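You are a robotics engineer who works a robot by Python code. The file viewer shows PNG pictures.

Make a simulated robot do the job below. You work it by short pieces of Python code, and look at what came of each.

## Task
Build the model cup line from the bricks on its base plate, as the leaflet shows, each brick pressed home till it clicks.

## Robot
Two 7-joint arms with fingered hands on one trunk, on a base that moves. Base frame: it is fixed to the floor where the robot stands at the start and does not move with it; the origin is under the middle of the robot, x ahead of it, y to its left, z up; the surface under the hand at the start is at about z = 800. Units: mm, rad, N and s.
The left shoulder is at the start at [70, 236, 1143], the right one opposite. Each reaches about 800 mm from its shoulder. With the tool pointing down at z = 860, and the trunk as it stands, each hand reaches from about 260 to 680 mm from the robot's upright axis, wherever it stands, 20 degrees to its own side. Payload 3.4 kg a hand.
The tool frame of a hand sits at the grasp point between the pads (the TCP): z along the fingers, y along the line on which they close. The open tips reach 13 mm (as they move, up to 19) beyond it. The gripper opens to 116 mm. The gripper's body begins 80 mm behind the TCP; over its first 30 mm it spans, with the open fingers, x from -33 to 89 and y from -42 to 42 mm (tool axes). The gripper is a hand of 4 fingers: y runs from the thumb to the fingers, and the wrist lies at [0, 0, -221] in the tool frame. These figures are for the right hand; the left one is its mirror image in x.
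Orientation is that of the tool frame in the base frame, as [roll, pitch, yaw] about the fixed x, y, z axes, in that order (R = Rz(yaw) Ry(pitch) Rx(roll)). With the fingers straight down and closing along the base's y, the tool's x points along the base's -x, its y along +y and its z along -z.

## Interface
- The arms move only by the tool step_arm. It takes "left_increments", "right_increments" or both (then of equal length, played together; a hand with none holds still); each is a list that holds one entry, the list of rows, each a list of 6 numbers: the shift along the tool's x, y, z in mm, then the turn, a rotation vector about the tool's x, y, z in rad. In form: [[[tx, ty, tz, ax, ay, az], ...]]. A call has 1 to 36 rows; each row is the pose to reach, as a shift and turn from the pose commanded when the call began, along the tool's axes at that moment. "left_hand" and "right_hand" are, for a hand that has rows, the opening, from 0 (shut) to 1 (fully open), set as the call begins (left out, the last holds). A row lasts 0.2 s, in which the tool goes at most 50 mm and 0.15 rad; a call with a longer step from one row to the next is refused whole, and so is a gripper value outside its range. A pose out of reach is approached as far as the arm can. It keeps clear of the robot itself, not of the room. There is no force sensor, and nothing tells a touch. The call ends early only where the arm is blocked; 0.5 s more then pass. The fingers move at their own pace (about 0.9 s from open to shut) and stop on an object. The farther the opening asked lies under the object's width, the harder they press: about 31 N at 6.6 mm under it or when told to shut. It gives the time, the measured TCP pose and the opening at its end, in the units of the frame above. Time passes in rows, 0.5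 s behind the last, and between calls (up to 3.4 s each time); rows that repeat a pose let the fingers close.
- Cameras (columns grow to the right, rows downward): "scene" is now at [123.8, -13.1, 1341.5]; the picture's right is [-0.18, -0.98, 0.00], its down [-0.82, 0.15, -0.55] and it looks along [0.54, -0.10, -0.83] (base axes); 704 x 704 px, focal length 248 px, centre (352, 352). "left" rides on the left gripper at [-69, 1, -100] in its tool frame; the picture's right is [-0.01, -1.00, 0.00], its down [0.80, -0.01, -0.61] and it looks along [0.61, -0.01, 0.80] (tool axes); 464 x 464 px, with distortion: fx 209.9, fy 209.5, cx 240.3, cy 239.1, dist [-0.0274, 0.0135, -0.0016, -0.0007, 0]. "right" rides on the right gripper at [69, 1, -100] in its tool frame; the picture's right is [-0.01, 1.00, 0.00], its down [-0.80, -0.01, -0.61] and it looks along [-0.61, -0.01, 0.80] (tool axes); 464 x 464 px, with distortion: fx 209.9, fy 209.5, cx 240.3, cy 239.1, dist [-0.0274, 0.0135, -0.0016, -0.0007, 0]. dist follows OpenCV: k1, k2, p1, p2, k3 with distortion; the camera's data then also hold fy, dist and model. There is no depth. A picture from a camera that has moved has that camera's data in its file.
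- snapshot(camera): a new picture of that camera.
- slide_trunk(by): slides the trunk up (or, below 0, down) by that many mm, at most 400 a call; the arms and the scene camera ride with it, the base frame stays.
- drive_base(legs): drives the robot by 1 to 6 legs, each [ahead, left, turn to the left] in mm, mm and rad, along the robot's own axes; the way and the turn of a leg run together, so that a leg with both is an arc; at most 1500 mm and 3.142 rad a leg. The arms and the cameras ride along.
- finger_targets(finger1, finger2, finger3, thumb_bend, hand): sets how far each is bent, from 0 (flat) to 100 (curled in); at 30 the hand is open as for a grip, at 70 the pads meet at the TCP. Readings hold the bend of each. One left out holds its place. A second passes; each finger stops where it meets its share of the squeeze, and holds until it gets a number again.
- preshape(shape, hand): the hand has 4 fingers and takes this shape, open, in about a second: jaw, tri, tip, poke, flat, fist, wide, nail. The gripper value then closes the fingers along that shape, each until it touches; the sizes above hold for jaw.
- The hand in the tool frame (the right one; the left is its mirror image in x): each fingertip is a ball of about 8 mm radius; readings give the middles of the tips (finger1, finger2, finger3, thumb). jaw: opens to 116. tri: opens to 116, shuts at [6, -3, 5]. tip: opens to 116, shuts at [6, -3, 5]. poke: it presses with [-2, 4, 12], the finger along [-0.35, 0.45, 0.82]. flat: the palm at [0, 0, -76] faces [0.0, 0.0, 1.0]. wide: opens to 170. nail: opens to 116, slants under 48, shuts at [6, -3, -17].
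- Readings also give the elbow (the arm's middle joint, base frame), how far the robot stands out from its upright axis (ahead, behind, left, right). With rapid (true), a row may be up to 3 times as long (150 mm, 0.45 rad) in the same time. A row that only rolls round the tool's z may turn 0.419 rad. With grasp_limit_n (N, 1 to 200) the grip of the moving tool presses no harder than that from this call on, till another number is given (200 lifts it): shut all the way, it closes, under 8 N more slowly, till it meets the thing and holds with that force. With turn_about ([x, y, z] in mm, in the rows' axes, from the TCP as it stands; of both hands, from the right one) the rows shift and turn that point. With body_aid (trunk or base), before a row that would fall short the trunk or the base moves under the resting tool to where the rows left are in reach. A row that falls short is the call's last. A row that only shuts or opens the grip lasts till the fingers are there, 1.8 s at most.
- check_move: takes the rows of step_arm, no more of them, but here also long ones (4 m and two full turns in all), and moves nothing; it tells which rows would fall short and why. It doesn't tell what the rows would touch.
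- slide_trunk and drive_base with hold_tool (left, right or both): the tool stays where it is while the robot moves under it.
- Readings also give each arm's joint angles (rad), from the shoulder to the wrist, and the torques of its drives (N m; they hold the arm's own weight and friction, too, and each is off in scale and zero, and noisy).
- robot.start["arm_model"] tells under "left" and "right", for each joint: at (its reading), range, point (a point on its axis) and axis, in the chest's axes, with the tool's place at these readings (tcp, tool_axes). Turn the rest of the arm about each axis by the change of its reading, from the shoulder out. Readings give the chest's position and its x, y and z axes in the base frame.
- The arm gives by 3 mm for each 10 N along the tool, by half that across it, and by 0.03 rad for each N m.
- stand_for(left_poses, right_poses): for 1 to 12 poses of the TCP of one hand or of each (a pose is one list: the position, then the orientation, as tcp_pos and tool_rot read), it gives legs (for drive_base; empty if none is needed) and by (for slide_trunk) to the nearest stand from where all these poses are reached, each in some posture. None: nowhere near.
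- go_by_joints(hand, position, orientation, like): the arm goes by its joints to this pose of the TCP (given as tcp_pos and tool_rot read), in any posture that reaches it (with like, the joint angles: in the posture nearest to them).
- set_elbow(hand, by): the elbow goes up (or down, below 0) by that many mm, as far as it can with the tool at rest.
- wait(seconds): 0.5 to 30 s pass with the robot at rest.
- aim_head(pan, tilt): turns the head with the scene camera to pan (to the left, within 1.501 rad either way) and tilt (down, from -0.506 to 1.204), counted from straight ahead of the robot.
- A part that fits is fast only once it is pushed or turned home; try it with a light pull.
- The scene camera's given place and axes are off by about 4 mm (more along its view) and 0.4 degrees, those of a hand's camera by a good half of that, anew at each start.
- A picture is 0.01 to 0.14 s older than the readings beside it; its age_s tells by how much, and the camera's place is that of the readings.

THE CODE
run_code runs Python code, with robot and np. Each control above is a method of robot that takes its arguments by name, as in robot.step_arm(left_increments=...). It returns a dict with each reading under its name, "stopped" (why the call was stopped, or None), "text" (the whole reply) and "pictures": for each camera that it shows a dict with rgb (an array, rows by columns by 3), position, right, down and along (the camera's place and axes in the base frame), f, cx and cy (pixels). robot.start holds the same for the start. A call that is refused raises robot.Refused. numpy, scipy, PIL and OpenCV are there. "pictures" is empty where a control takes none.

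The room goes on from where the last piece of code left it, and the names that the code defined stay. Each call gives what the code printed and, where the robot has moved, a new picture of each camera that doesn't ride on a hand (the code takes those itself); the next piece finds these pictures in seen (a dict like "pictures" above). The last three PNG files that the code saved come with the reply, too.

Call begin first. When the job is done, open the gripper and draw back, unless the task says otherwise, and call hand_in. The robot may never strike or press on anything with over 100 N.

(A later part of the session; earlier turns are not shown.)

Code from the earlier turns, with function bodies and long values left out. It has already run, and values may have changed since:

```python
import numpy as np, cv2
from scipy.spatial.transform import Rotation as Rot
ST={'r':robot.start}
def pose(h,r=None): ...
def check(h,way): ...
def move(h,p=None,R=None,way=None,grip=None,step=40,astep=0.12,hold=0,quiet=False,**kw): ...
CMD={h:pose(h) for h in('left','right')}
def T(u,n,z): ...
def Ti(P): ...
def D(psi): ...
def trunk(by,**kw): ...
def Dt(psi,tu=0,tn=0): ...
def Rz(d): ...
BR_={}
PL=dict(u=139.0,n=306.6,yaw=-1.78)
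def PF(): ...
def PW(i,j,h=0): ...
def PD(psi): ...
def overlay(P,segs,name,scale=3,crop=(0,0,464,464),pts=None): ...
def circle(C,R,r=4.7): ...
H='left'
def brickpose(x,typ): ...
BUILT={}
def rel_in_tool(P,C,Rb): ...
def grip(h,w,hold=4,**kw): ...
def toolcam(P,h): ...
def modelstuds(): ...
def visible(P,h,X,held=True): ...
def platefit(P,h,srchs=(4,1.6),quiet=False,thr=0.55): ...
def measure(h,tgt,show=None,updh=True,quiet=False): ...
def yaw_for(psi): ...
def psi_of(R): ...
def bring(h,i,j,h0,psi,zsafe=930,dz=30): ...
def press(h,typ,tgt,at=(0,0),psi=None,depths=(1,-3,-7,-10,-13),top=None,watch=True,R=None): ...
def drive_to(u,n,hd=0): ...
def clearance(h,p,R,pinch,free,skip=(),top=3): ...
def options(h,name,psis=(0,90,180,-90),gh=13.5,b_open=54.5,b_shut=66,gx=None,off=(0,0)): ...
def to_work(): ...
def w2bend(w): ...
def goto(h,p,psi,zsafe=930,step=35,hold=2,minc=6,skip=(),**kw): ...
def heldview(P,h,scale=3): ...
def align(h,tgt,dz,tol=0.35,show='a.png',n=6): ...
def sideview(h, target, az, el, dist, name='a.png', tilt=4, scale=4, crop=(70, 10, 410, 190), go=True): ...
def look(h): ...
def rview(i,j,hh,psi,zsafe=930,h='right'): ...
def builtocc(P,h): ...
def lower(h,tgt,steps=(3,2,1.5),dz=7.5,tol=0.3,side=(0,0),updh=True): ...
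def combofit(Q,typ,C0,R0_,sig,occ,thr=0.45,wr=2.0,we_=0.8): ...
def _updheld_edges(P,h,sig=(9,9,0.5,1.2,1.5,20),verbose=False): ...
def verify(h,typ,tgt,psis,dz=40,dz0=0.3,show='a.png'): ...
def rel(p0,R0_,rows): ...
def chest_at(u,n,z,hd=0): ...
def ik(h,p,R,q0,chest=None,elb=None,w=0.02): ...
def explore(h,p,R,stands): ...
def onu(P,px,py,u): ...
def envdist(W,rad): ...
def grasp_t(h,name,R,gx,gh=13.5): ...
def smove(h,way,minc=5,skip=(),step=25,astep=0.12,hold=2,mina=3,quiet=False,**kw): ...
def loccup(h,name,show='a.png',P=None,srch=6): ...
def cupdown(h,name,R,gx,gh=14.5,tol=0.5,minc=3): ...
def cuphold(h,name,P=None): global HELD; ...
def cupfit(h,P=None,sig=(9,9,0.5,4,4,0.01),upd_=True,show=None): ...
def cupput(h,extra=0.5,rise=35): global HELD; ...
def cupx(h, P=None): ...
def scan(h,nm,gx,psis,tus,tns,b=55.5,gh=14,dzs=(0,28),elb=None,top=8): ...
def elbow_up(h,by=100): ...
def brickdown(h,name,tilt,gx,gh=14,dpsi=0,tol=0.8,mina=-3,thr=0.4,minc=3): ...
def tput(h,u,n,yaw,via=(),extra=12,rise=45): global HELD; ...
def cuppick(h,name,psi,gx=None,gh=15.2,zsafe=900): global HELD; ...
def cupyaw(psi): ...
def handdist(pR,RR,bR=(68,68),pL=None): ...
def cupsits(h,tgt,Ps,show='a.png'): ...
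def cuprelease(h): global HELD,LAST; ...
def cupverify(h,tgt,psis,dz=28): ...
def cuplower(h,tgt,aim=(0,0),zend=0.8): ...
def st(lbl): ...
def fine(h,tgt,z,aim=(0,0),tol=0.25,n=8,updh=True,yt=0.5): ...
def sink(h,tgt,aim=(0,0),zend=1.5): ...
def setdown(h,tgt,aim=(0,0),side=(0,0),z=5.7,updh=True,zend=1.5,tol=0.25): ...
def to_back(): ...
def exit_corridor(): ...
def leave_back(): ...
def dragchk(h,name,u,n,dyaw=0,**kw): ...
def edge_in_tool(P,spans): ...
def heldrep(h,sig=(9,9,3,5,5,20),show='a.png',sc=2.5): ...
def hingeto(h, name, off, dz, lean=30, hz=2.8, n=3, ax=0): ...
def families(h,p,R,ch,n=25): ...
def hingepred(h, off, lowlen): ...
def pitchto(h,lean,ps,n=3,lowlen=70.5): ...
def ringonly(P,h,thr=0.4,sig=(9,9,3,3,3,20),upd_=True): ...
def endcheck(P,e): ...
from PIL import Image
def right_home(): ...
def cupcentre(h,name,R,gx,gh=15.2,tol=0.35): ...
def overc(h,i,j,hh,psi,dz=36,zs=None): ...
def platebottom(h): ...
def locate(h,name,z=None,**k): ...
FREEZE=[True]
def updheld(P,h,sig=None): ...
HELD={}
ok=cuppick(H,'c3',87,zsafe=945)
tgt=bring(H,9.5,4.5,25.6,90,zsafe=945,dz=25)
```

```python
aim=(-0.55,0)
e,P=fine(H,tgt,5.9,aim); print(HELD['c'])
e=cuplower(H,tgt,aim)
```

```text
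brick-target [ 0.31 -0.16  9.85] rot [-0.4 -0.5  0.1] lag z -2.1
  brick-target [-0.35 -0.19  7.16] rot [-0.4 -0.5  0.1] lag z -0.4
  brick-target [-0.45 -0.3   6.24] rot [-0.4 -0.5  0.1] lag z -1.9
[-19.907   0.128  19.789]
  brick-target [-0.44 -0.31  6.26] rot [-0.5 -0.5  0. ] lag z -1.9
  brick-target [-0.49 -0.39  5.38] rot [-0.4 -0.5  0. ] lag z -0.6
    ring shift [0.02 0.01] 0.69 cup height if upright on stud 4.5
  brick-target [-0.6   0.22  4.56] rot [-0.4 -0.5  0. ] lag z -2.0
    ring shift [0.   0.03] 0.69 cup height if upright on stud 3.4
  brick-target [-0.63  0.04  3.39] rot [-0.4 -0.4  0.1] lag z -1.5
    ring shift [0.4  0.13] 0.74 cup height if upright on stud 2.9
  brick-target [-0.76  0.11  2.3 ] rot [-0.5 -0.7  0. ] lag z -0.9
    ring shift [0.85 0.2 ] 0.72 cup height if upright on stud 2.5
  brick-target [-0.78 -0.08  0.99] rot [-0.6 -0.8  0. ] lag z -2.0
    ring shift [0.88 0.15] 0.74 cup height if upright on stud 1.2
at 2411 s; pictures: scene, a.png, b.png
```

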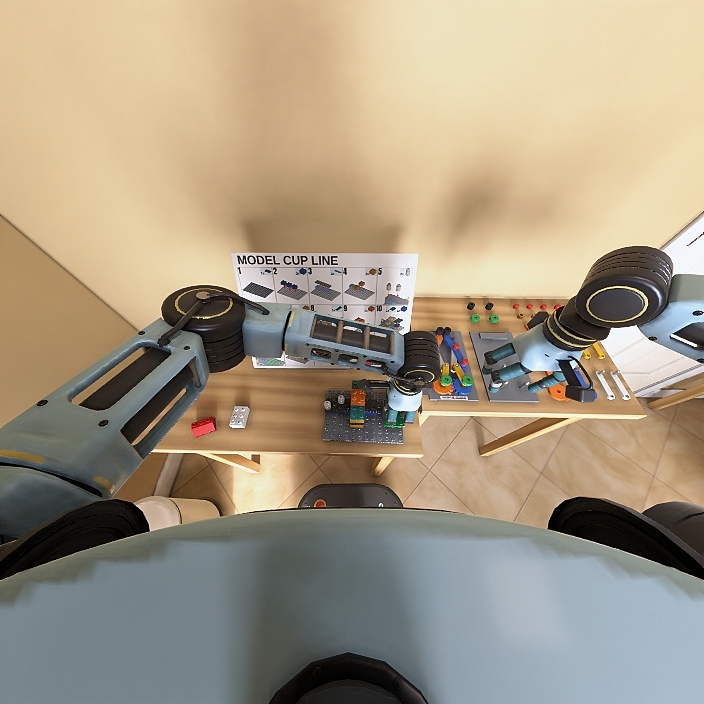

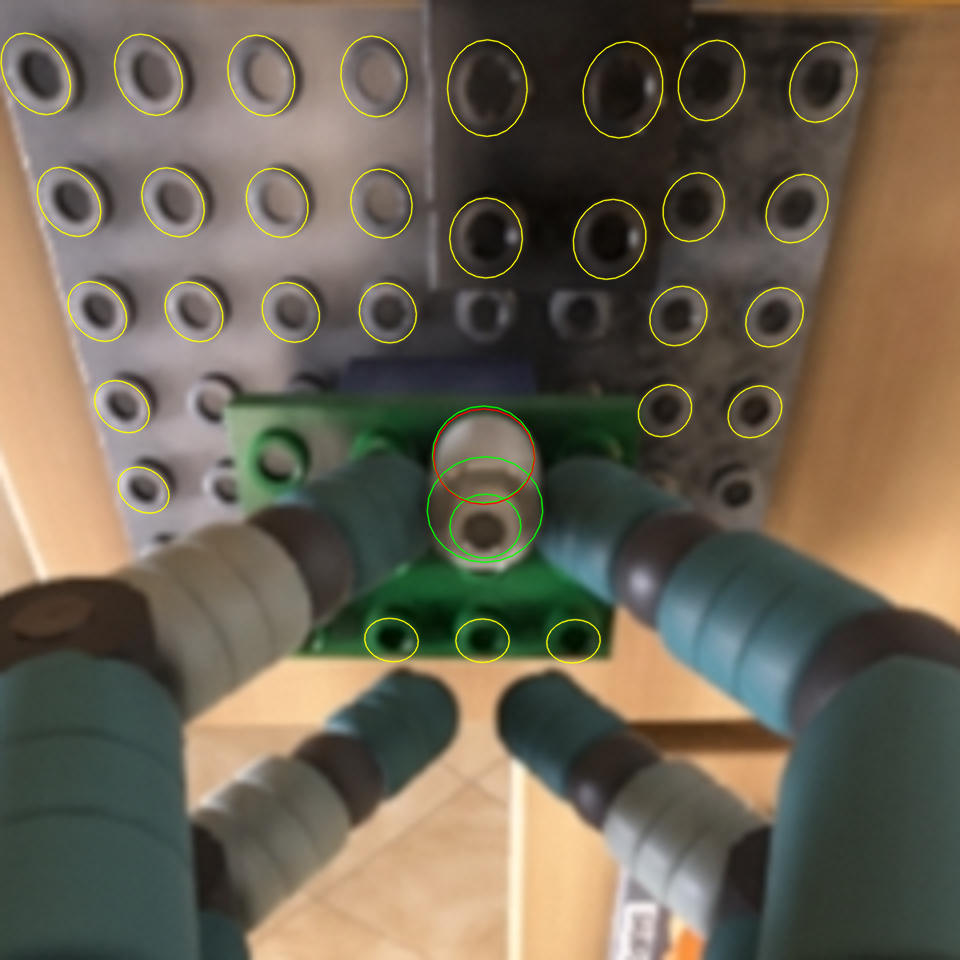

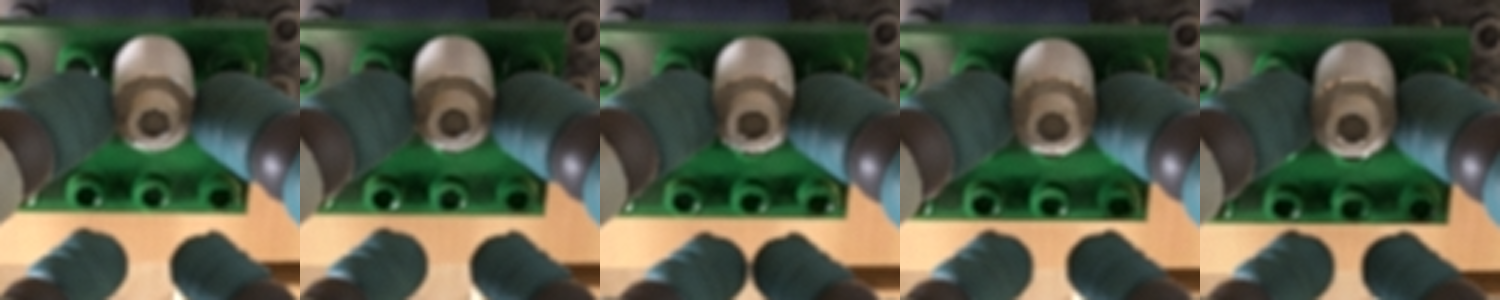

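```python
P1=cuprelease(H)
P2=overc(H,9.5,4.5,25.6+19.2,125,dz=30)
e=cupsits(H,tgt,[P1,P2])
```

```text
grip 17 -> 16.5 [[-18.5, 16.8, 5.3], [18.7, 16.1, 4.1], [18.6, -15.0, 3.6], [-18.5, -16.4, 5.7]] z 852.7
grip 32 -> 31.6 [[-19.5, 24.1, 4.8], [19.3, 24.0, 4.7], [18.6, -24.1, 3.9], [-18.0, -23.6, 4.8]] z 852.7
  view: height 0.15 across 0.36 score 0.79 studs 33
  view: height -0.24 across -0.01 score 0.75 studs 33
  top of cup [-0.57 -0.37  1.49]
at 2417 s; pictures: scene, a.png
```

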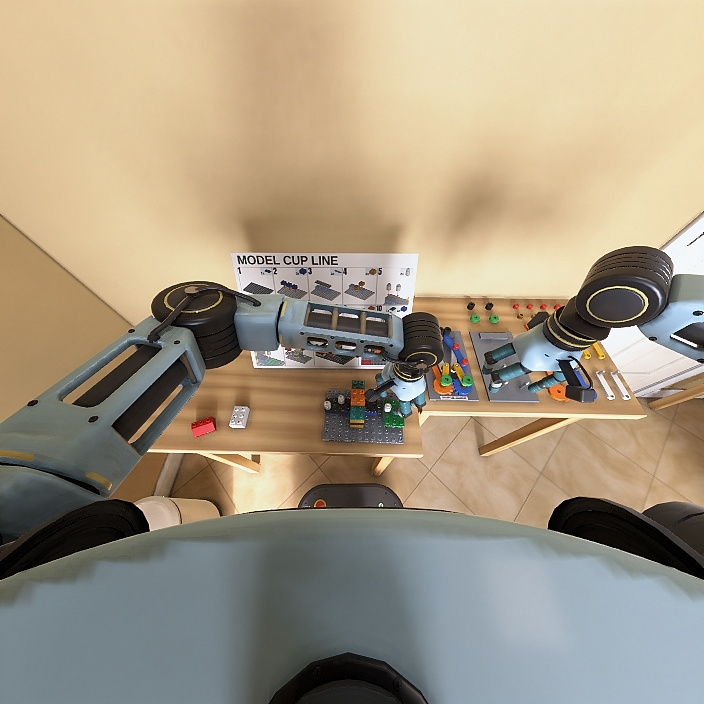

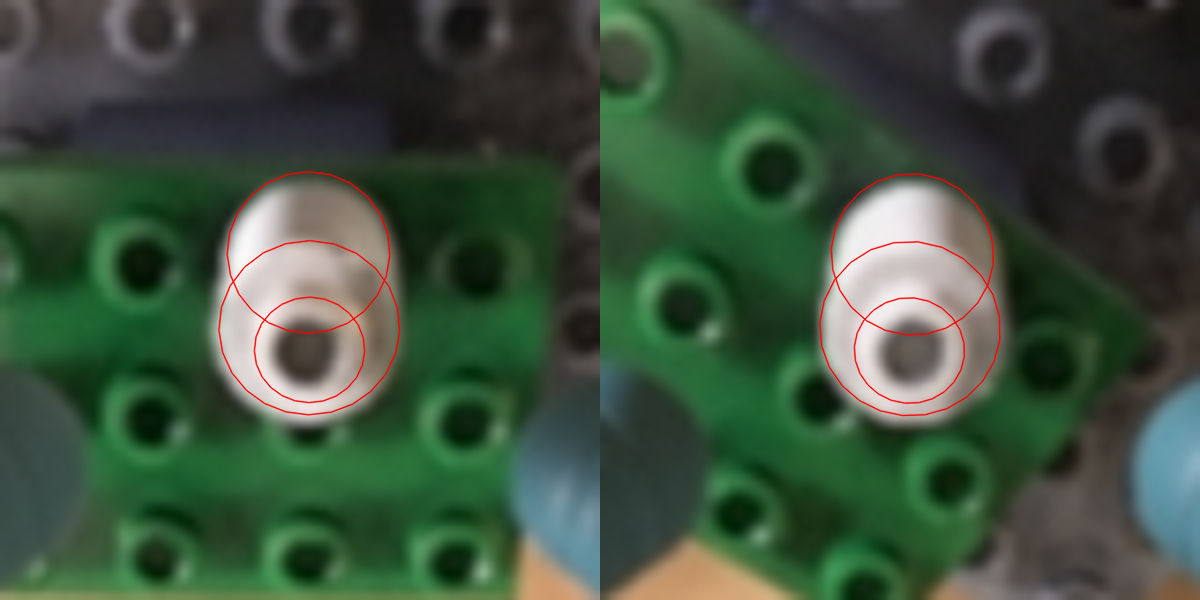

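```python
overc(H,9.5,4.5,25.6+19.2,90,dz=30)
press(H,'cup',tgt,psi=90,depths=(2,0,-2,-4,-6,-8),watch=False); grip(H,32)
Ps=[overc(H,9.5,4.5,25.6+19.2,ps,dz=30) for ps in (90,125)]
e=cupsits(H,tgt,Ps)
```

```text
press 2 z-z0 1.2 [9.53, -2.1, 5.43, 1.86] [-1.   0.6]
 press 0 z-z0 -0.4 [9.39, -1.35, 5.12, 2.0] [-1.6  0.9]
 press -2 z-z0 -1.7 [8.86, -1.95, 3.78, 1.76] [-0.3  1.4]
 press -4 z-z0 -2.0 [8.04, -2.07, 2.57, 1.77] [-0.2  1.5]
 press -6 z-z0 -2.2 [6.27, -0.67, 1.03, 1.91] [-0.4  1.6]
 press -8 z-z0 -2.6 [3.97, -1.96, 0.05, 2.04] [-0.4  0.7]
grip 32 -> 32.3 [[-18.2, 23.9, 3.9], [19.5, 23.6, 3.7], [19.0, -24.0, 3.3], [-17.7, -23.7, 5.5]] z 883.6
  view: height -1.16 across 0.01 score 0.71 studs 29
  view: height -1.15 across 0.03 score 0.69 studs 30
  top of cup [ 0.03 -0.01 -1.23]
at 2433 s; pictures: scene, a.png
```

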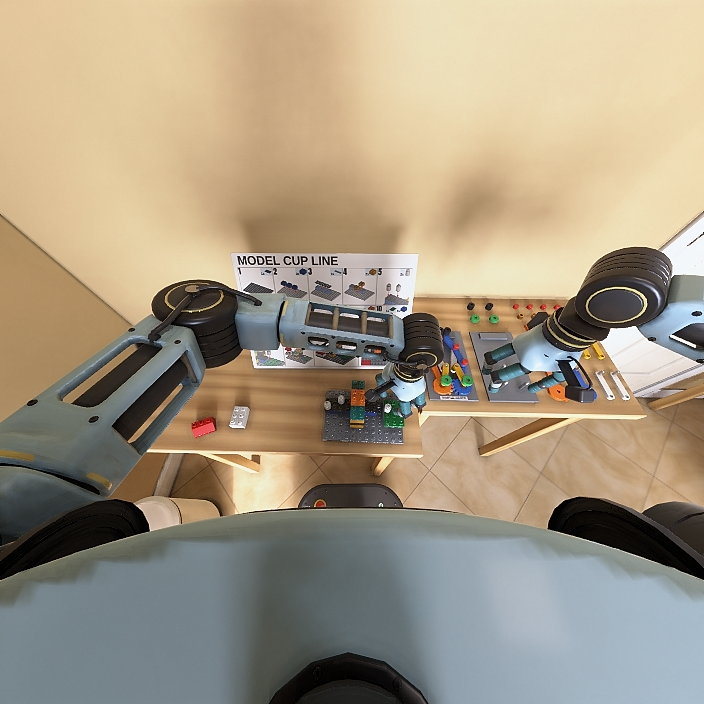

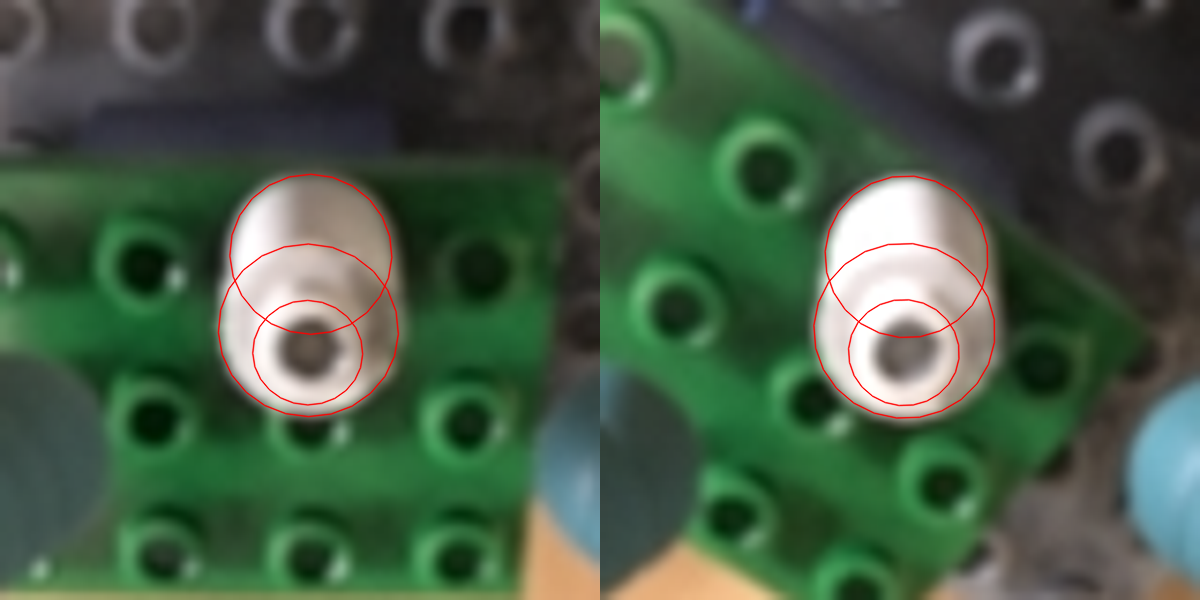

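```python
BUILT['c3']=('cup',9.5,4.5,25.6,0)
goto(H,T(150,345,950),90,950,quiet=True); goto(H,T(-60,345,950),90,950,quiet=True)
trunk(1250-ST['r']['chest position'][2]); drive_to(22,5)
for nm,h0,gh in (('white',0,13.5),('red',19.2,12)):
    for ps_,gx,w_,jo in ((0,-19,48,0),(0,-19,48,0.2),(-90,-19,32,0),(90,0,32,0),(90,19,32,0),(180,19,48,0)):
        if nm=='red' and w_==32: continue
        R=PD(ps_); p=PW(1.5,1+jo,h0+gh+1.5)-R@np.array([gx,0,5.]); b=w2bend(w_); bo=w2bend(w_+10)
        pr=(b,b+8) if gx==-19 else ((b+8,b) if gx==19 else (b,b))
        print(nm,ps_,gx,jo,clearance(H,p,R,*pr,(nm,),2),clearance(H,p,R,bo,bo,(nm,),2),check(H,[(T(0,330,930),D(ps_/2+45)),(p+[0,0,100],R),(p,R)])[:90].replace('\n',' '))
```

```text
chest [-25.9, -85.5, 1252.4] None
robot u,n [19.  2.] heading -0.2 None
   chest [22.   5.2  0. ]
white 0 -19 0 [(3.5, 'teal'), (4.0, 'y3')] [(3.5, 'teal'), (4.4, 'y3')] every row is in reach left fingertips at the last pose, as now bent (base frame): [[261.0,
white 0 -19 0.2 [(0.3, 'teal'), (1.0, 'y3')] [(0.3, 'teal'), (1.4, 'y3')] every row is in reach left fingertips at the last pose, as now bent (base frame): [[264.0,
white -90 -19 0 [(0.0, 'c1'), (5.4, 'kplate')] [(-1.2, 'c1'), (2.5, 'kplate')] every row is in reach left fingertips at the last pose, as now bent (base frame): [[274.0,
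white 90 0 0 [(-3.8, 'c1'), (5.4, 'kplate')] [(-6.2, 'c1'), (2.5, 'kplate')] every row is in reach left fingertips at the last pose, as now bent (base frame): [[237.0,
white 90 19 0 [(0.0, 'c1'), (5.4, 'kplate')] [(-1.2, 'c1'), (2.5, 'kplate')] every row is in reach left fingertips at the last pose, as now bent (base frame): [[244.0,
white 180 19 0 [(3.5, 'teal'), (4.0, 'y3')] [(3.5, 'teal'), (4.4, 'y3')] left hand would fall short: row 2 (row 2: joint 6, 7 at its end (1 is at the shoulder); sh
red 0 -19 0 [(5.9, 'teal'), (6.4, 'y3')] [(6.0, 'teal'), (6.4, 'y3')] every row is in reach left fingertips at the last pose, as now bent (base frame): [[261.0,
red 0 -19 0.2 [(2.7, 'teal'), (3.2, 'y3')] [(2.8, 'teal'), (3.2, 'y3')] every row is in reach left fingertips at the last pose, as now bent (base frame): [[264.0,
red 180 19 0 [(5.9, 'teal'), (6.4, 'y3')] [(6.0, 'teal'), (6.4, 'y3')] left hand would fall short: row 2 (row 2: joint 6, 7 at its end (1 is at the shoulder); sh
at 2440 s; pictures: scene
```

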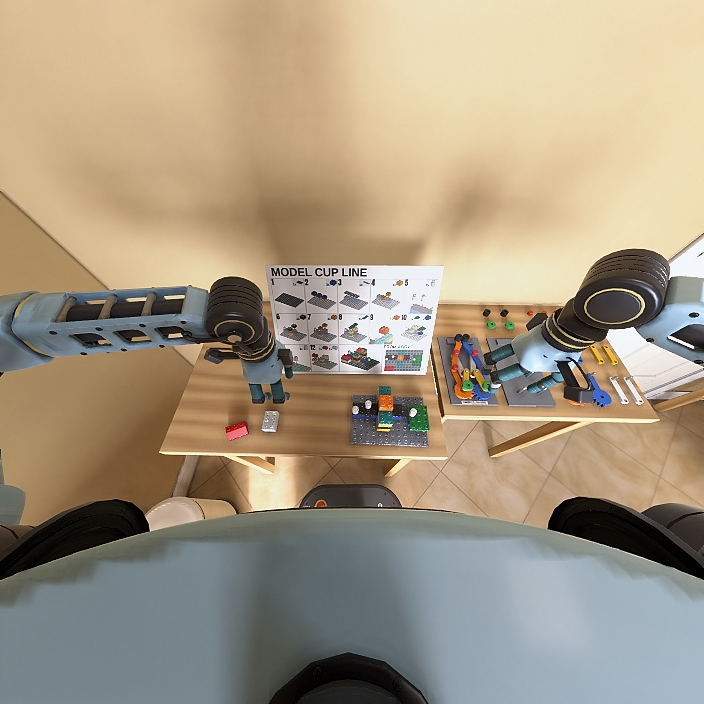

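```python
def PDt(psi,tu): return Rz(PL['yaw'])@Dt(psi,tu,0)
for nm,h0,gh,jo in (('white',0,14.5,0),('red',19.2,13,0.17)):
    for tu in (4,6,8,10):
        R=PDt(0,tu); p=PW(1.5,1+jo,h0+gh+1.5)-R@np.array([-19,0,5.]); b=w2bend(48); bo=w2bend(58)
        print(nm,tu,clearance(H,p,R,b,b+8,(nm,),2),clearance(H,p,R,bo,bo,(nm,),2),min(clearance(H,p+[0,0,dz],R,bo,bo,(nm,),1)[0] for dz in range(0,80,5)),'far ball over table at pick',round(gh-8-38*np.sin(np.radians(tu)),1),check(H,[(T(0,330,930),D(45)),(p+[0,0,100],R),(p,R)])[:22])
options(H,'white',psis=(0,180),b_open=w2bend(62),b_shut=60)
```

```text
white 4 [(7.1, 'teal'), (7.7, 'y3')] [(7.2, 'teal'), (8.1, 'k1')] (7.2, 'teal') far ball over table at pick 3.8 every row is in reach

white 6 [(8.8, 'k1'), (8.9, 'teal')] [(8.3, 'k1'), (8.3, 'y1')] (8.3, 'k1') far ball over table at pick 2.5 every row is in reach

white 8 [(9.3, 'k1'), (9.4, 'y1')] [(8.3, 'y1'), (8.5, 'k1')] (8.3, 'k1') far ball over table at pick 1.2 every row is in reach

white 10 [(9.6, 'k1'), (9.6, 'y1')] [(8.3, 'y1'), (8.6, 'k1')] (8.3, 'k1') far ball over table at pick -0.1 every row is in reach

red 4 [(5.5, 'y3'), (5.6, 'teal')] [(5.4, 'k1'), (5.4, 'y3')] (5.4, 'k1') far ball over table at pick 2.3 every row is in reach

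red 6 [(6.1, 'y3'), (6.4, 'k1')] [(5.6, 'k1'), (5.6, 'y3')] (5.6, 'k1') far ball over table at pick 1.0 every row is in reach

red 8 [(6.6, 'y3'), (6.7, 'k1')] [(5.6, 'k1'), (5.8, 'y3')] (5.6, 'k1') far ball over table at pick -0.3 every row is in reach

red 10 [(7.0, 'k1'), (7.0, 'y3')] [(5.6, 'k1'), (5.9, 'y3')] (5.6, 'k1') far ball over table at pick -1.6 every row is in reach

0 -92 [(8.3, 'red'), (91.6, 'leaflet'), (144.5, 'c1')] [(6.9, 'red')]
180 88 [(45.3, 'red'), (91.6, 'leaflet'), (149.6, 'c1')] [(44.4, 'red')]
at 2440 s; pictures: scene
```

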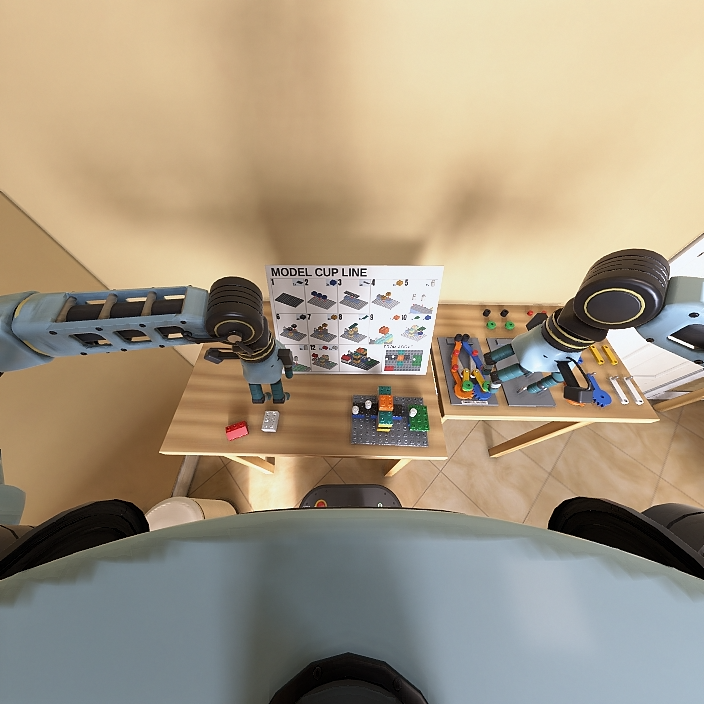

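```python
def Lz(psi,tu): return Rz(psi)@Dt(0,tu,0)
def leandown(h,name,dpsi,tu,gh,off=(0,0),gx=-19,width=48,thr=0.35,tol=0.5):
    def tp():
        typ,x=BR_[name]; C,Rb=brickpose(x,typ); R=Lz(x[3]+dpsi,tu); return C+Rb@np.array([off[0],off[1],gh])-R@np.array([gx,0,5.]),R
    p,R=tp(); print(clearance(h,p,R,w2bend(width+14),w2bend(width+14),(name,)))
    smove(h,[(p+[0,0,90],R),(p+[0,0,40],R)],step=25,grip=(width+14)/116,hold=3,skip=(name,))
    locate(h,name,coarse_=True,thr=thr); p,R=tp(); bias=CMD[h][0]-pose(h)[0]
    move(h,p+bias+[0,0,34],R,hold=1,quiet=True); move(h,p+bias+[0,0,12],R,step=15,hold=1,quiet=True); move(h,p+bias+[0,0,1.5],R,step=6,hold=3,quiet=True)
    for it in range(5):
        P=locate(h,name,show='a.png',thr=thr); p,R=tp(); e=p-P['tcp'][0]; ey=np.degrees(Rot.from_matrix(R@P['tcp'][1].T).as_rotvec()[2]); print('  off',(R.T@e).round(2),round(ey,2))
        if (np.abs(e[:2]).max()<tol and abs(e[2])<0.9 and abs(ey)<0.7) or it==4: break
        move(h,CMD[h][0]+e*[.8,.8,0.7],Rz(ey)@CMD[h][1],hold=3,quiet=True)
    return P
BR_['white'][1][2]=824.7
P=leandown(H,'white',180,4,14)
```

```text
[(45.4, 'red'), (91.8, 'leaflet'), (142.1, 'c1')]
left at [-164.6  323.   857.5] hand path (53.4, 'red') arm path (213.6, 'leaflet') arm now (213.2, 'leaflet') elbow [-423.  243. 1193.]
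white [-182.558  321.718  824.7    -92.379] rings 6 rms 0.08
white [-184.531  321.098  824.7    -92.573] rings 6 rms 0.29
  off [-0.71 -0.59  1.39] -0.26
white [-184.467  321.86   824.7    -92.503] rings 6 rms 0.26
  off [0.09 0.25 1.33] 0.33
white [-183.171  320.848  824.7    -92.31 ] rings 6 rms 0.26
  off [-0.53  0.05 -0.23] -0.12
at 2446 s; pictures: scene, a.png
```

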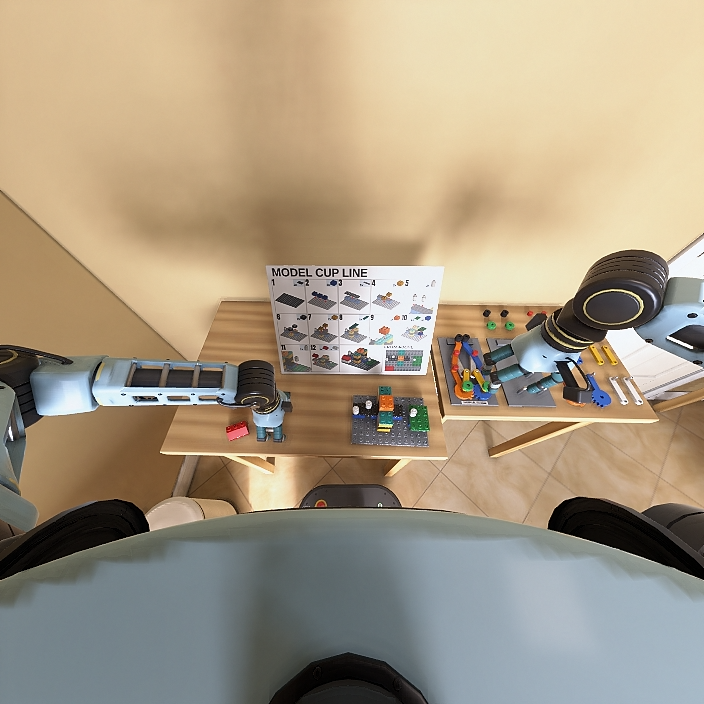

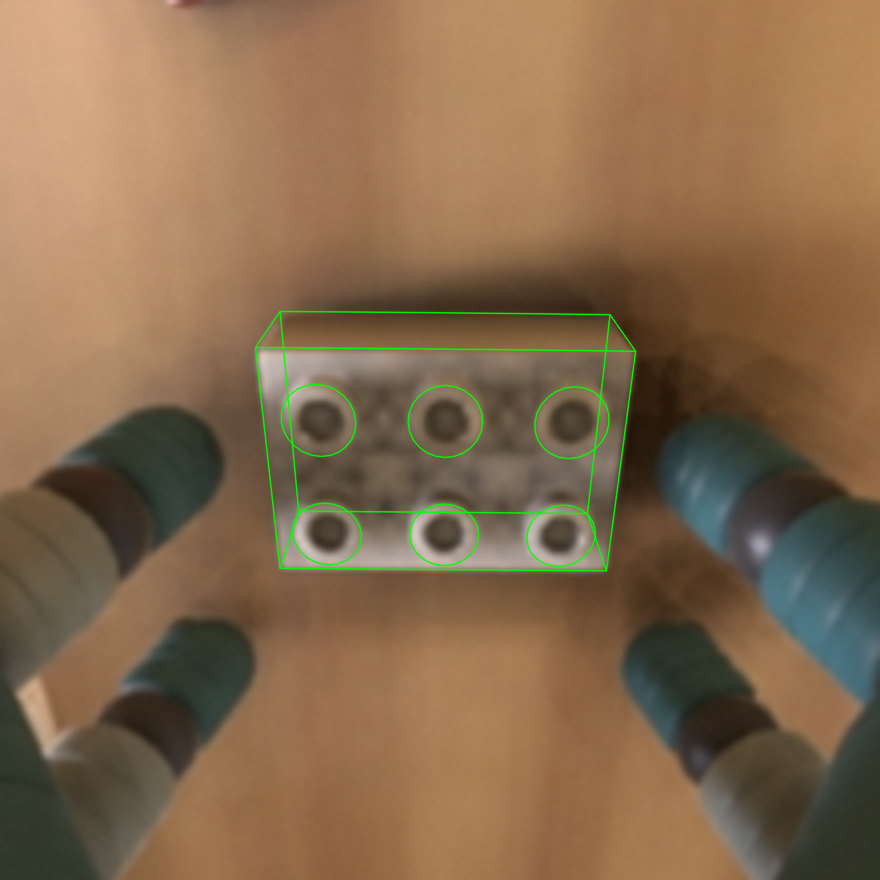

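```python
def holdon(h,name,width,squeeze=7,thr=0.35):
    global HELD
    typ=BR_[name][0]; grip(h,width+2,hold=3); grip(h,width-squeeze)
    P=locate(h,name,thr=thr); c,Rh=rel_in_tool(P,*brickpose(BR_[name][1],typ))
    HELD=dict(name=name,typ=typ,c=c,R=Rh,Rp=Rh.copy(),zp=c[2],width=width,hand=h); print('in hand (rings)',c.round(2)); return P
def heldfits(h,P,show=None):
    Q=toolcam(P,h); out=[]
    for nm,wr,we,sig in (('rings',2,0.01,(9,9,.02,.05,.05,20)),('edges',0.01,1,(9,9,.02,.05,.05,20)),('edges+tilt',0.01,1,(9,9,.02,1,3,20)),('free',1,1,(9,9,3,3,3,20))):
        C,R,x,rms,n=combofit(Q,HELD['typ'],HELD['c'],HELD['R'],sig,builtocc(P,h),thr=0.35,wr=wr,we_=we); print('   ',nm,C.round(2),x.round(2),round(rms,2),n); out.append((C,R))
    if show: Image.fromarray(heldview(P,h,5)).save(show)
    return out
P=holdon(H,'white',48); FREEZE[0]=True
o=heldfits(H,P)
move(H,CMD[H][0]+[0,0,6],step=3,quiet=True); move(H,CMD[H][0]+[0,0,34],step=12,hold=2,quiet=True)
P=look(H); o=heldfits(H,P,'b.png')
```

```text
grip 50 -> 49.7 [[-19.1, 32.5, 3.4], [18.5, 33.1, 4.1], [19.1, -31.9, 4.3], [-17.7, -32.0, 4.6]] z 818.5
grip 41 -> 40.0 [[-18.9, 28.7, 3.8], [19.6, 18.5, 1.4], [18.2, -17.9, 2.4], [-18.0, -30.3, 4.1]] z 818.4
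white [-183.055  320.472  824.7    -92.845] rings 6 rms 0.26
in hand (rings) [-18.42   0.48  18.69]
    rings [-18.4    0.46  18.69] [-0.02  0.02 -0.    0.   -0.    0.   -0.  ] 0.2 6
    edges [-18.09   0.37  18.67] [-0.11  0.32  0.    0.    0.    0.15 -0.33] 0.33 6
    edges+tilt [-17.94   0.13  18.66] [-0.36  0.47  0.    0.64  0.97  0.6  -0.32] 0.34 6
    free [-17.79   0.17  18.72] [-0.32  0.62 -0.07  1.3   0.79  0.61 -0.28] 0.38 6
    rings [-18.81   0.97  18.72] [ 0.49 -0.39 -0.    0.   -0.   -0.01 -0.  ] 0.22 6
    edges [-18.5    0.81  18.7 ] [ 0.33 -0.08 -0.   -0.    0.    0.29 -0.48] 0.35 6
    edges+tilt [-18.55   0.72  18.7 ] [ 0.24 -0.13 -0.   -0.31  0.42  0.41 -0.5 ] 0.34 6
    free [-18.03   0.73  19.69] [ 0.24  0.32 -1.02  0.4   0.54  0.29 -0.11] 0.37 6
at 2452 s; pictures: scene, b.png
```

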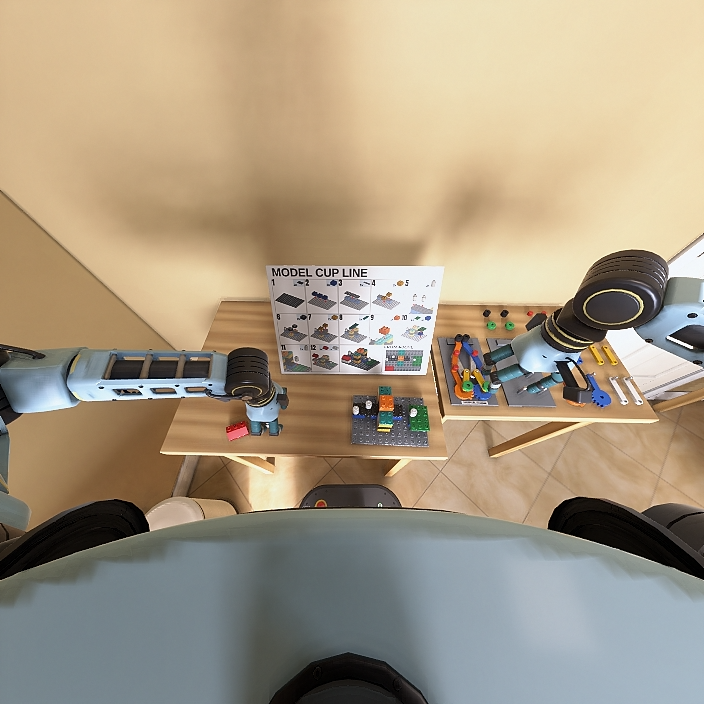

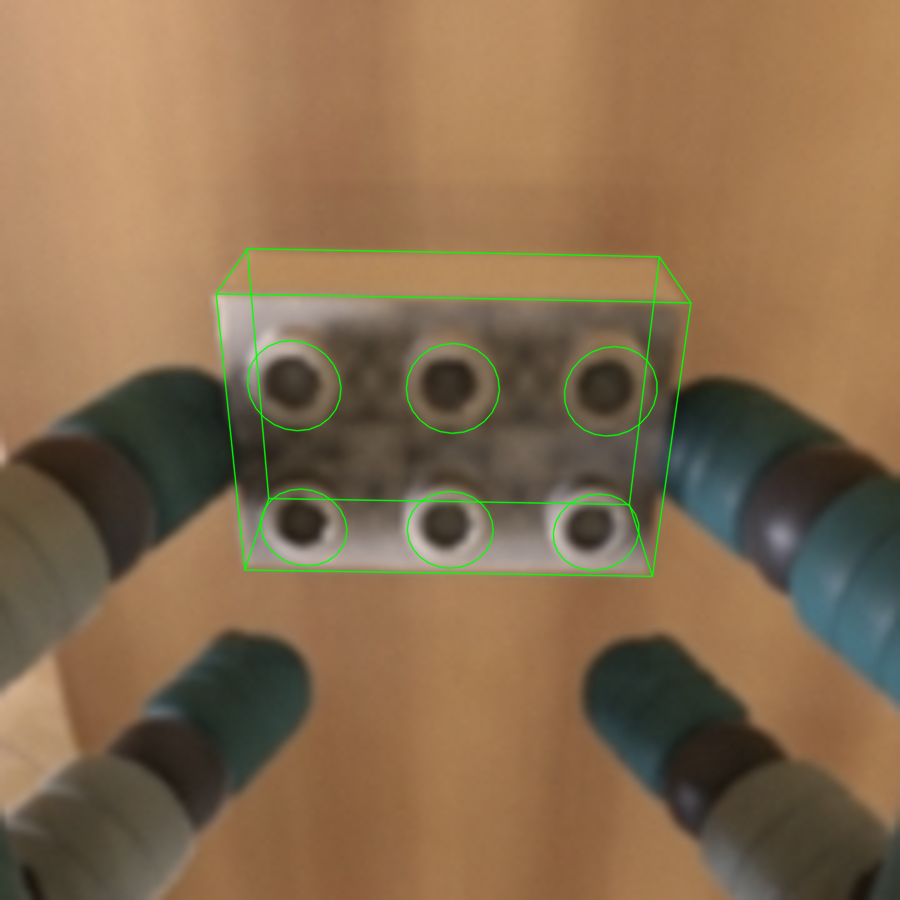

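```python
def updheld(P,h,sig=None):
    if FREEZE[0]: return
    Q=toolcam(P,h); c=HELD['c'].copy(); R=HELD['R']
    Rl=HELD['Rp']@Rz(np.degrees(Rot.from_matrix(HELD['Rp'].T@R).as_rotvec()[2]))
    mid=c+R@[0,0,12.]; c=mid-Rl@[0,0,12.]; c=c+Rl[:,2]*(HELD['zp']-c[2])/Rl[2,2]
    C,R,x,rms,n=combofit(Q,HELD['typ'],c,Rl,(9,9,0.1,0.6,0.6,20),builtocc(P,h),thr=0.35,wr=WR[0],we_=1)
    d=C-HELD['c']; HELD['c'],HELD['R']=C,R
    if np.abs(d).max()>0.25 or rms>0.6: print('  held',C.round(2),'x',x.round(1),'rms',round(rms,2),n)
WR=[0.4]; FREEZE[0]=False; updheld(P,H)
def leanpose(tgt,dz,dj=0):
    i,j,h0,yaw=tgt; c0,Rp=PF(); Rl=HELD['Rp']@Rz(np.degrees(Rot.from_matrix(HELD['Rp'].T@HELD['R']).as_rotvec()[2]))
    R=Rp@Rz(yaw)@Rl.T; return PW(i,j+dj/16,h0+dz)-R@HELD['c'],R
tgt=(1.5,1,0,yaw_for(0)); p,R=leanpose(tgt,25,-4); print(tgt,psi_of(R),Ti(R[:,2]))
smove(H,[(T(-150,315,900),Lz(70,4)),(T(-80,290,915),Lz(30,4)),(p+[0,0,60]+T(-20,-5,0),R),(p+[0,0,25],R),(p,R)],step=20,hold=3)
e,rv,P=measure(H,tgt,'a.png'); o=heldfits(H,P)
```

```text
held [-18.53   0.79  18.71] x [ 0.3 -0.1 -0.  -0.1  0.1  0.3 -0.5] rms 0.35 6
(1.5, 1, 0, 180) -2.6142054064058264 [ 0.004  0.068 -0.998]
left at [ 47.4 259.7 847.6] hand path (12.4, 'teal') arm path (229.8, 'leaflet') arm now (230.5, 'leaflet') elbow [-233.  331. 1165.]
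  plate [122.3 325.8 805.7] -3.14 studs 15 / 50 rms 0.3
  brick-target [-0.01 -2.37 24.13] rot [ 0.2 -0.7  0.1] lag z -2.2
    rings [-19.09   0.82  18.74] [ 0.03 -0.43 -0.    0.   -0.   -0.1  -0.01] 0.24 6
    edges [-18.64   0.79  18.71] [-0.    0.01 -0.   -0.    0.    0.   -0.69] 0.29 6
    edges+tilt [-18.67   0.55  18.72] [-0.24 -0.02 -0.   -0.2   1.19  0.26 -0.69] 0.27 6
    free [-17.73   0.66  20.46] [-0.13  0.81 -1.8   0.94  0.56  0.14 -0.05] 0.29 6
at 2457 s; pictures: scene, a.png
```

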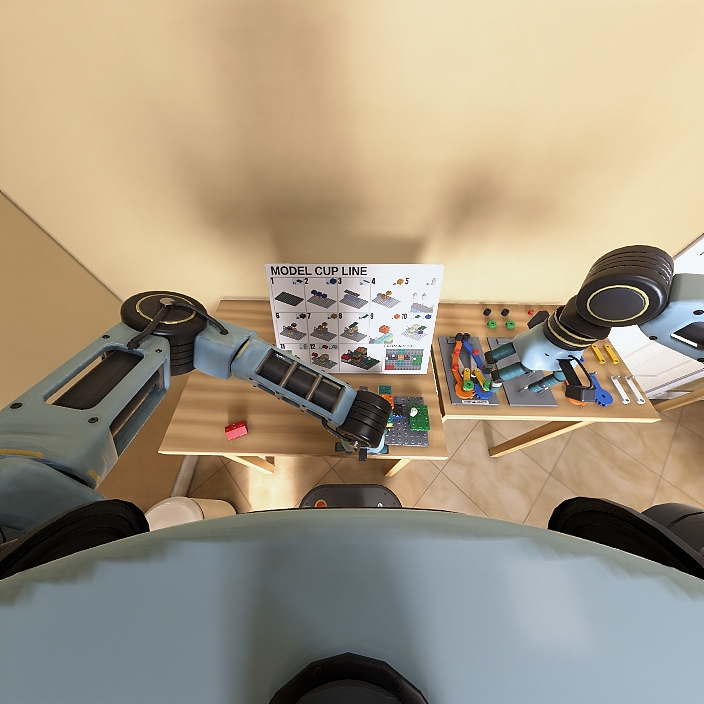

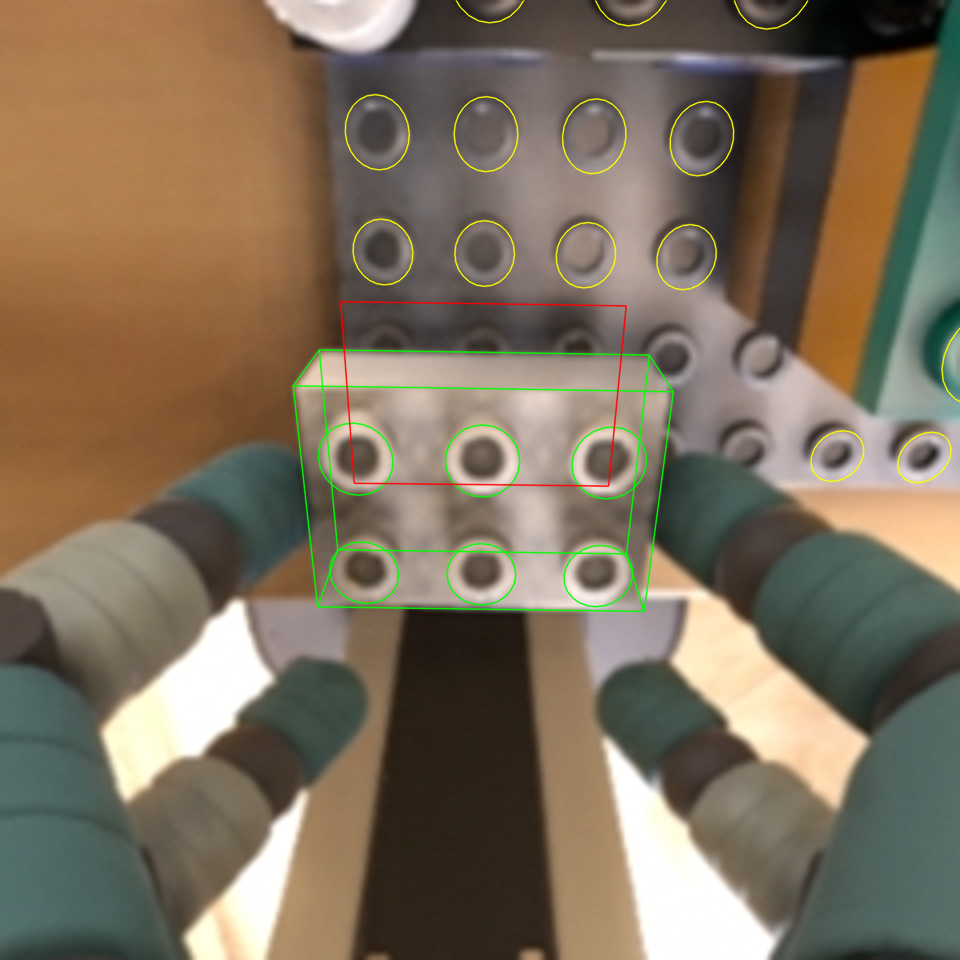

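```python
e,rv,P=measure(H,tgt,quiet=True); c0,Rp=PF()
move(H,CMD[H][0]-Rp@[e[0],e[1]+1.5,e[2]-11],step=5,hold=3,quiet=True)
e,P=fine(H,tgt,8,tol=0.4,n=4)
e,P=fine(H,tgt,5.8)
Q,info=platefit(P,H); c0,Rp=PF(); X=c0+modelstuds()@Rp.T; X=X[visible(P,H,X)]
overlay(Q,[(circle(x,Rp),(255,255,0)) for x in X],'b.png',2.5,(0,0,464,350))
```

```text
  brick-target [-0.02 -2.34 24.15] rot [ 0.2 -0.6  0.2] lag z -2.2
  brick-target [-0.58 -1.49 11.5 ] rot [-0.  -0.6  0.1] lag z -1.1
  brick-target [ 0.21 -0.51  8.75] rot [ 0.  -0.6  0. ] lag z -0.8
  brick-target [ 0.15 -0.41  8.78] rot [ 0.  -0.6  0.1] lag z -0.3
  brick-target [-0.09  0.36  8.3 ] rot [-0.  -0.5  0.1] lag z 0.5
  brick-target [-0.09  0.34  8.3 ] rot [-0.  -0.5  0.2] lag z 0.5
  brick-target [-0.18  0.25  6.56] rot [ 0.  -0.6  0.2] lag z 0.3
  brick-target [-0.3   0.1   6.14] rot [ 0.  -0.6  0.2] lag z 0.3
  plate [120.6 326.1 807.3] -3.11 studs 6 / 39 rms 0.21
at 2463 s; pictures: scene, a.png, b.png
```

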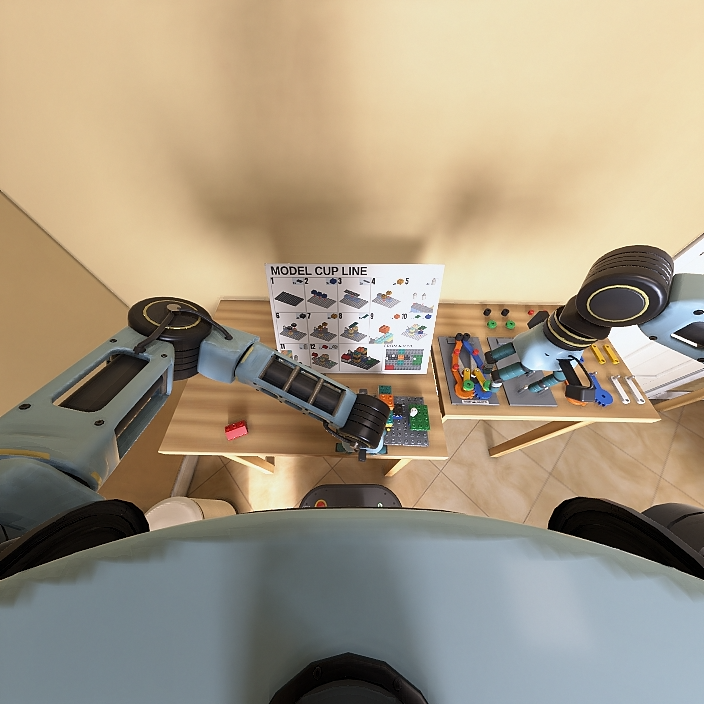

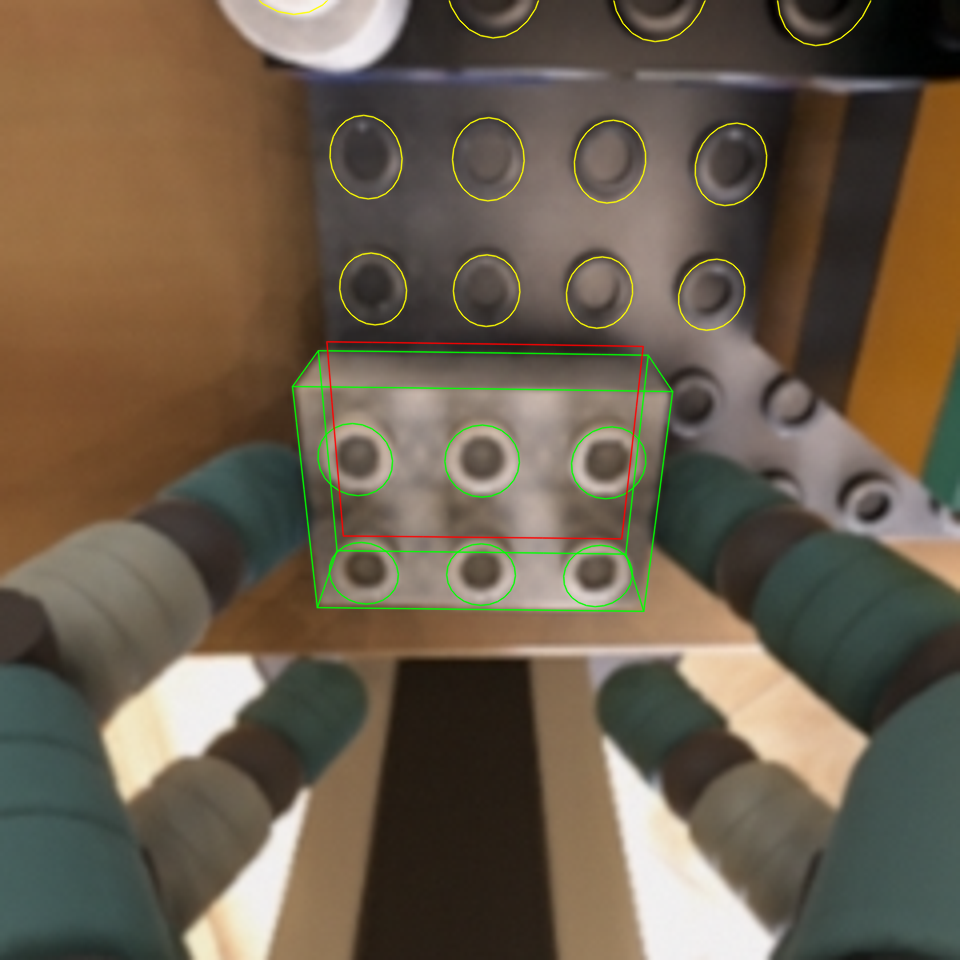

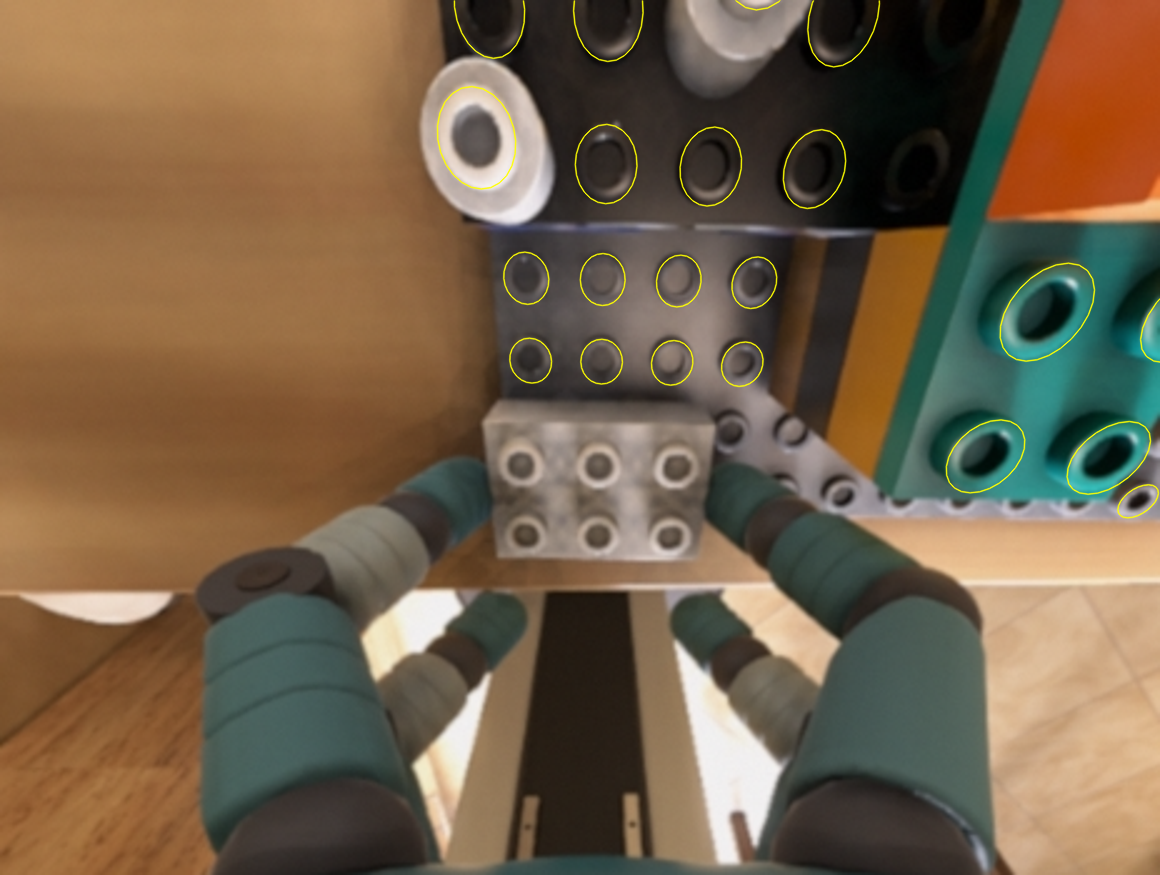

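```python
keep=(HELD['c'].copy(),HELD['R'].copy())
e=sink(H,tgt,aim=(0.05,0),zend=1.5); P=look(H); o=heldfits(H,P); print(e,ST['r']['left_joint torques'][:4])
```

```text
brick-target [-0.28  0.1   6.12] rot [ 0.  -0.6  0.2] lag z 0.3
  brick-target [-0.12  0.06  4.94] rot [-0.  -0.8  0.2] lag z -0.0
  brick-target [-0.02  0.09  4.02] rot [ 0.1 -0.8  0.2] lag z 0.4
  brick-target [-0.08 -0.2   3.32] rot [-0.2 -0.9  0.1] lag z 1.2
  brick-target [0.27 0.57 2.26] rot [ 0.2 -0.8  0.3] lag z 1.3
  brick-target [0.14 0.37 1.03] rot [ 0.2 -0.8  0.2] lag z 0.3
    rings [-17.56   0.9   18.63] [-0.01  1.02  0.    0.   -0.   -0.33  0.  ] 0.35 6
    edges [-17.56   0.93  18.63] [ 0.02  1.02  0.    0.    0.   -0.39  0.62] 0.19 6
    edges+tilt [-17.54   0.96  18.63] [ 0.04  1.05  0.    0.25 -0.1  -0.46  0.6 ] 0.31 6
    free [-18.31   0.9   17.03] [-0.01  0.39  1.65 -0.13  0.02 -0.38  0.07] 0.16 6
[0.136 0.371 1.031] [8.41, -1.03, 4.79, 2.95]
at 2467 s; pictures: scene, a.png
```

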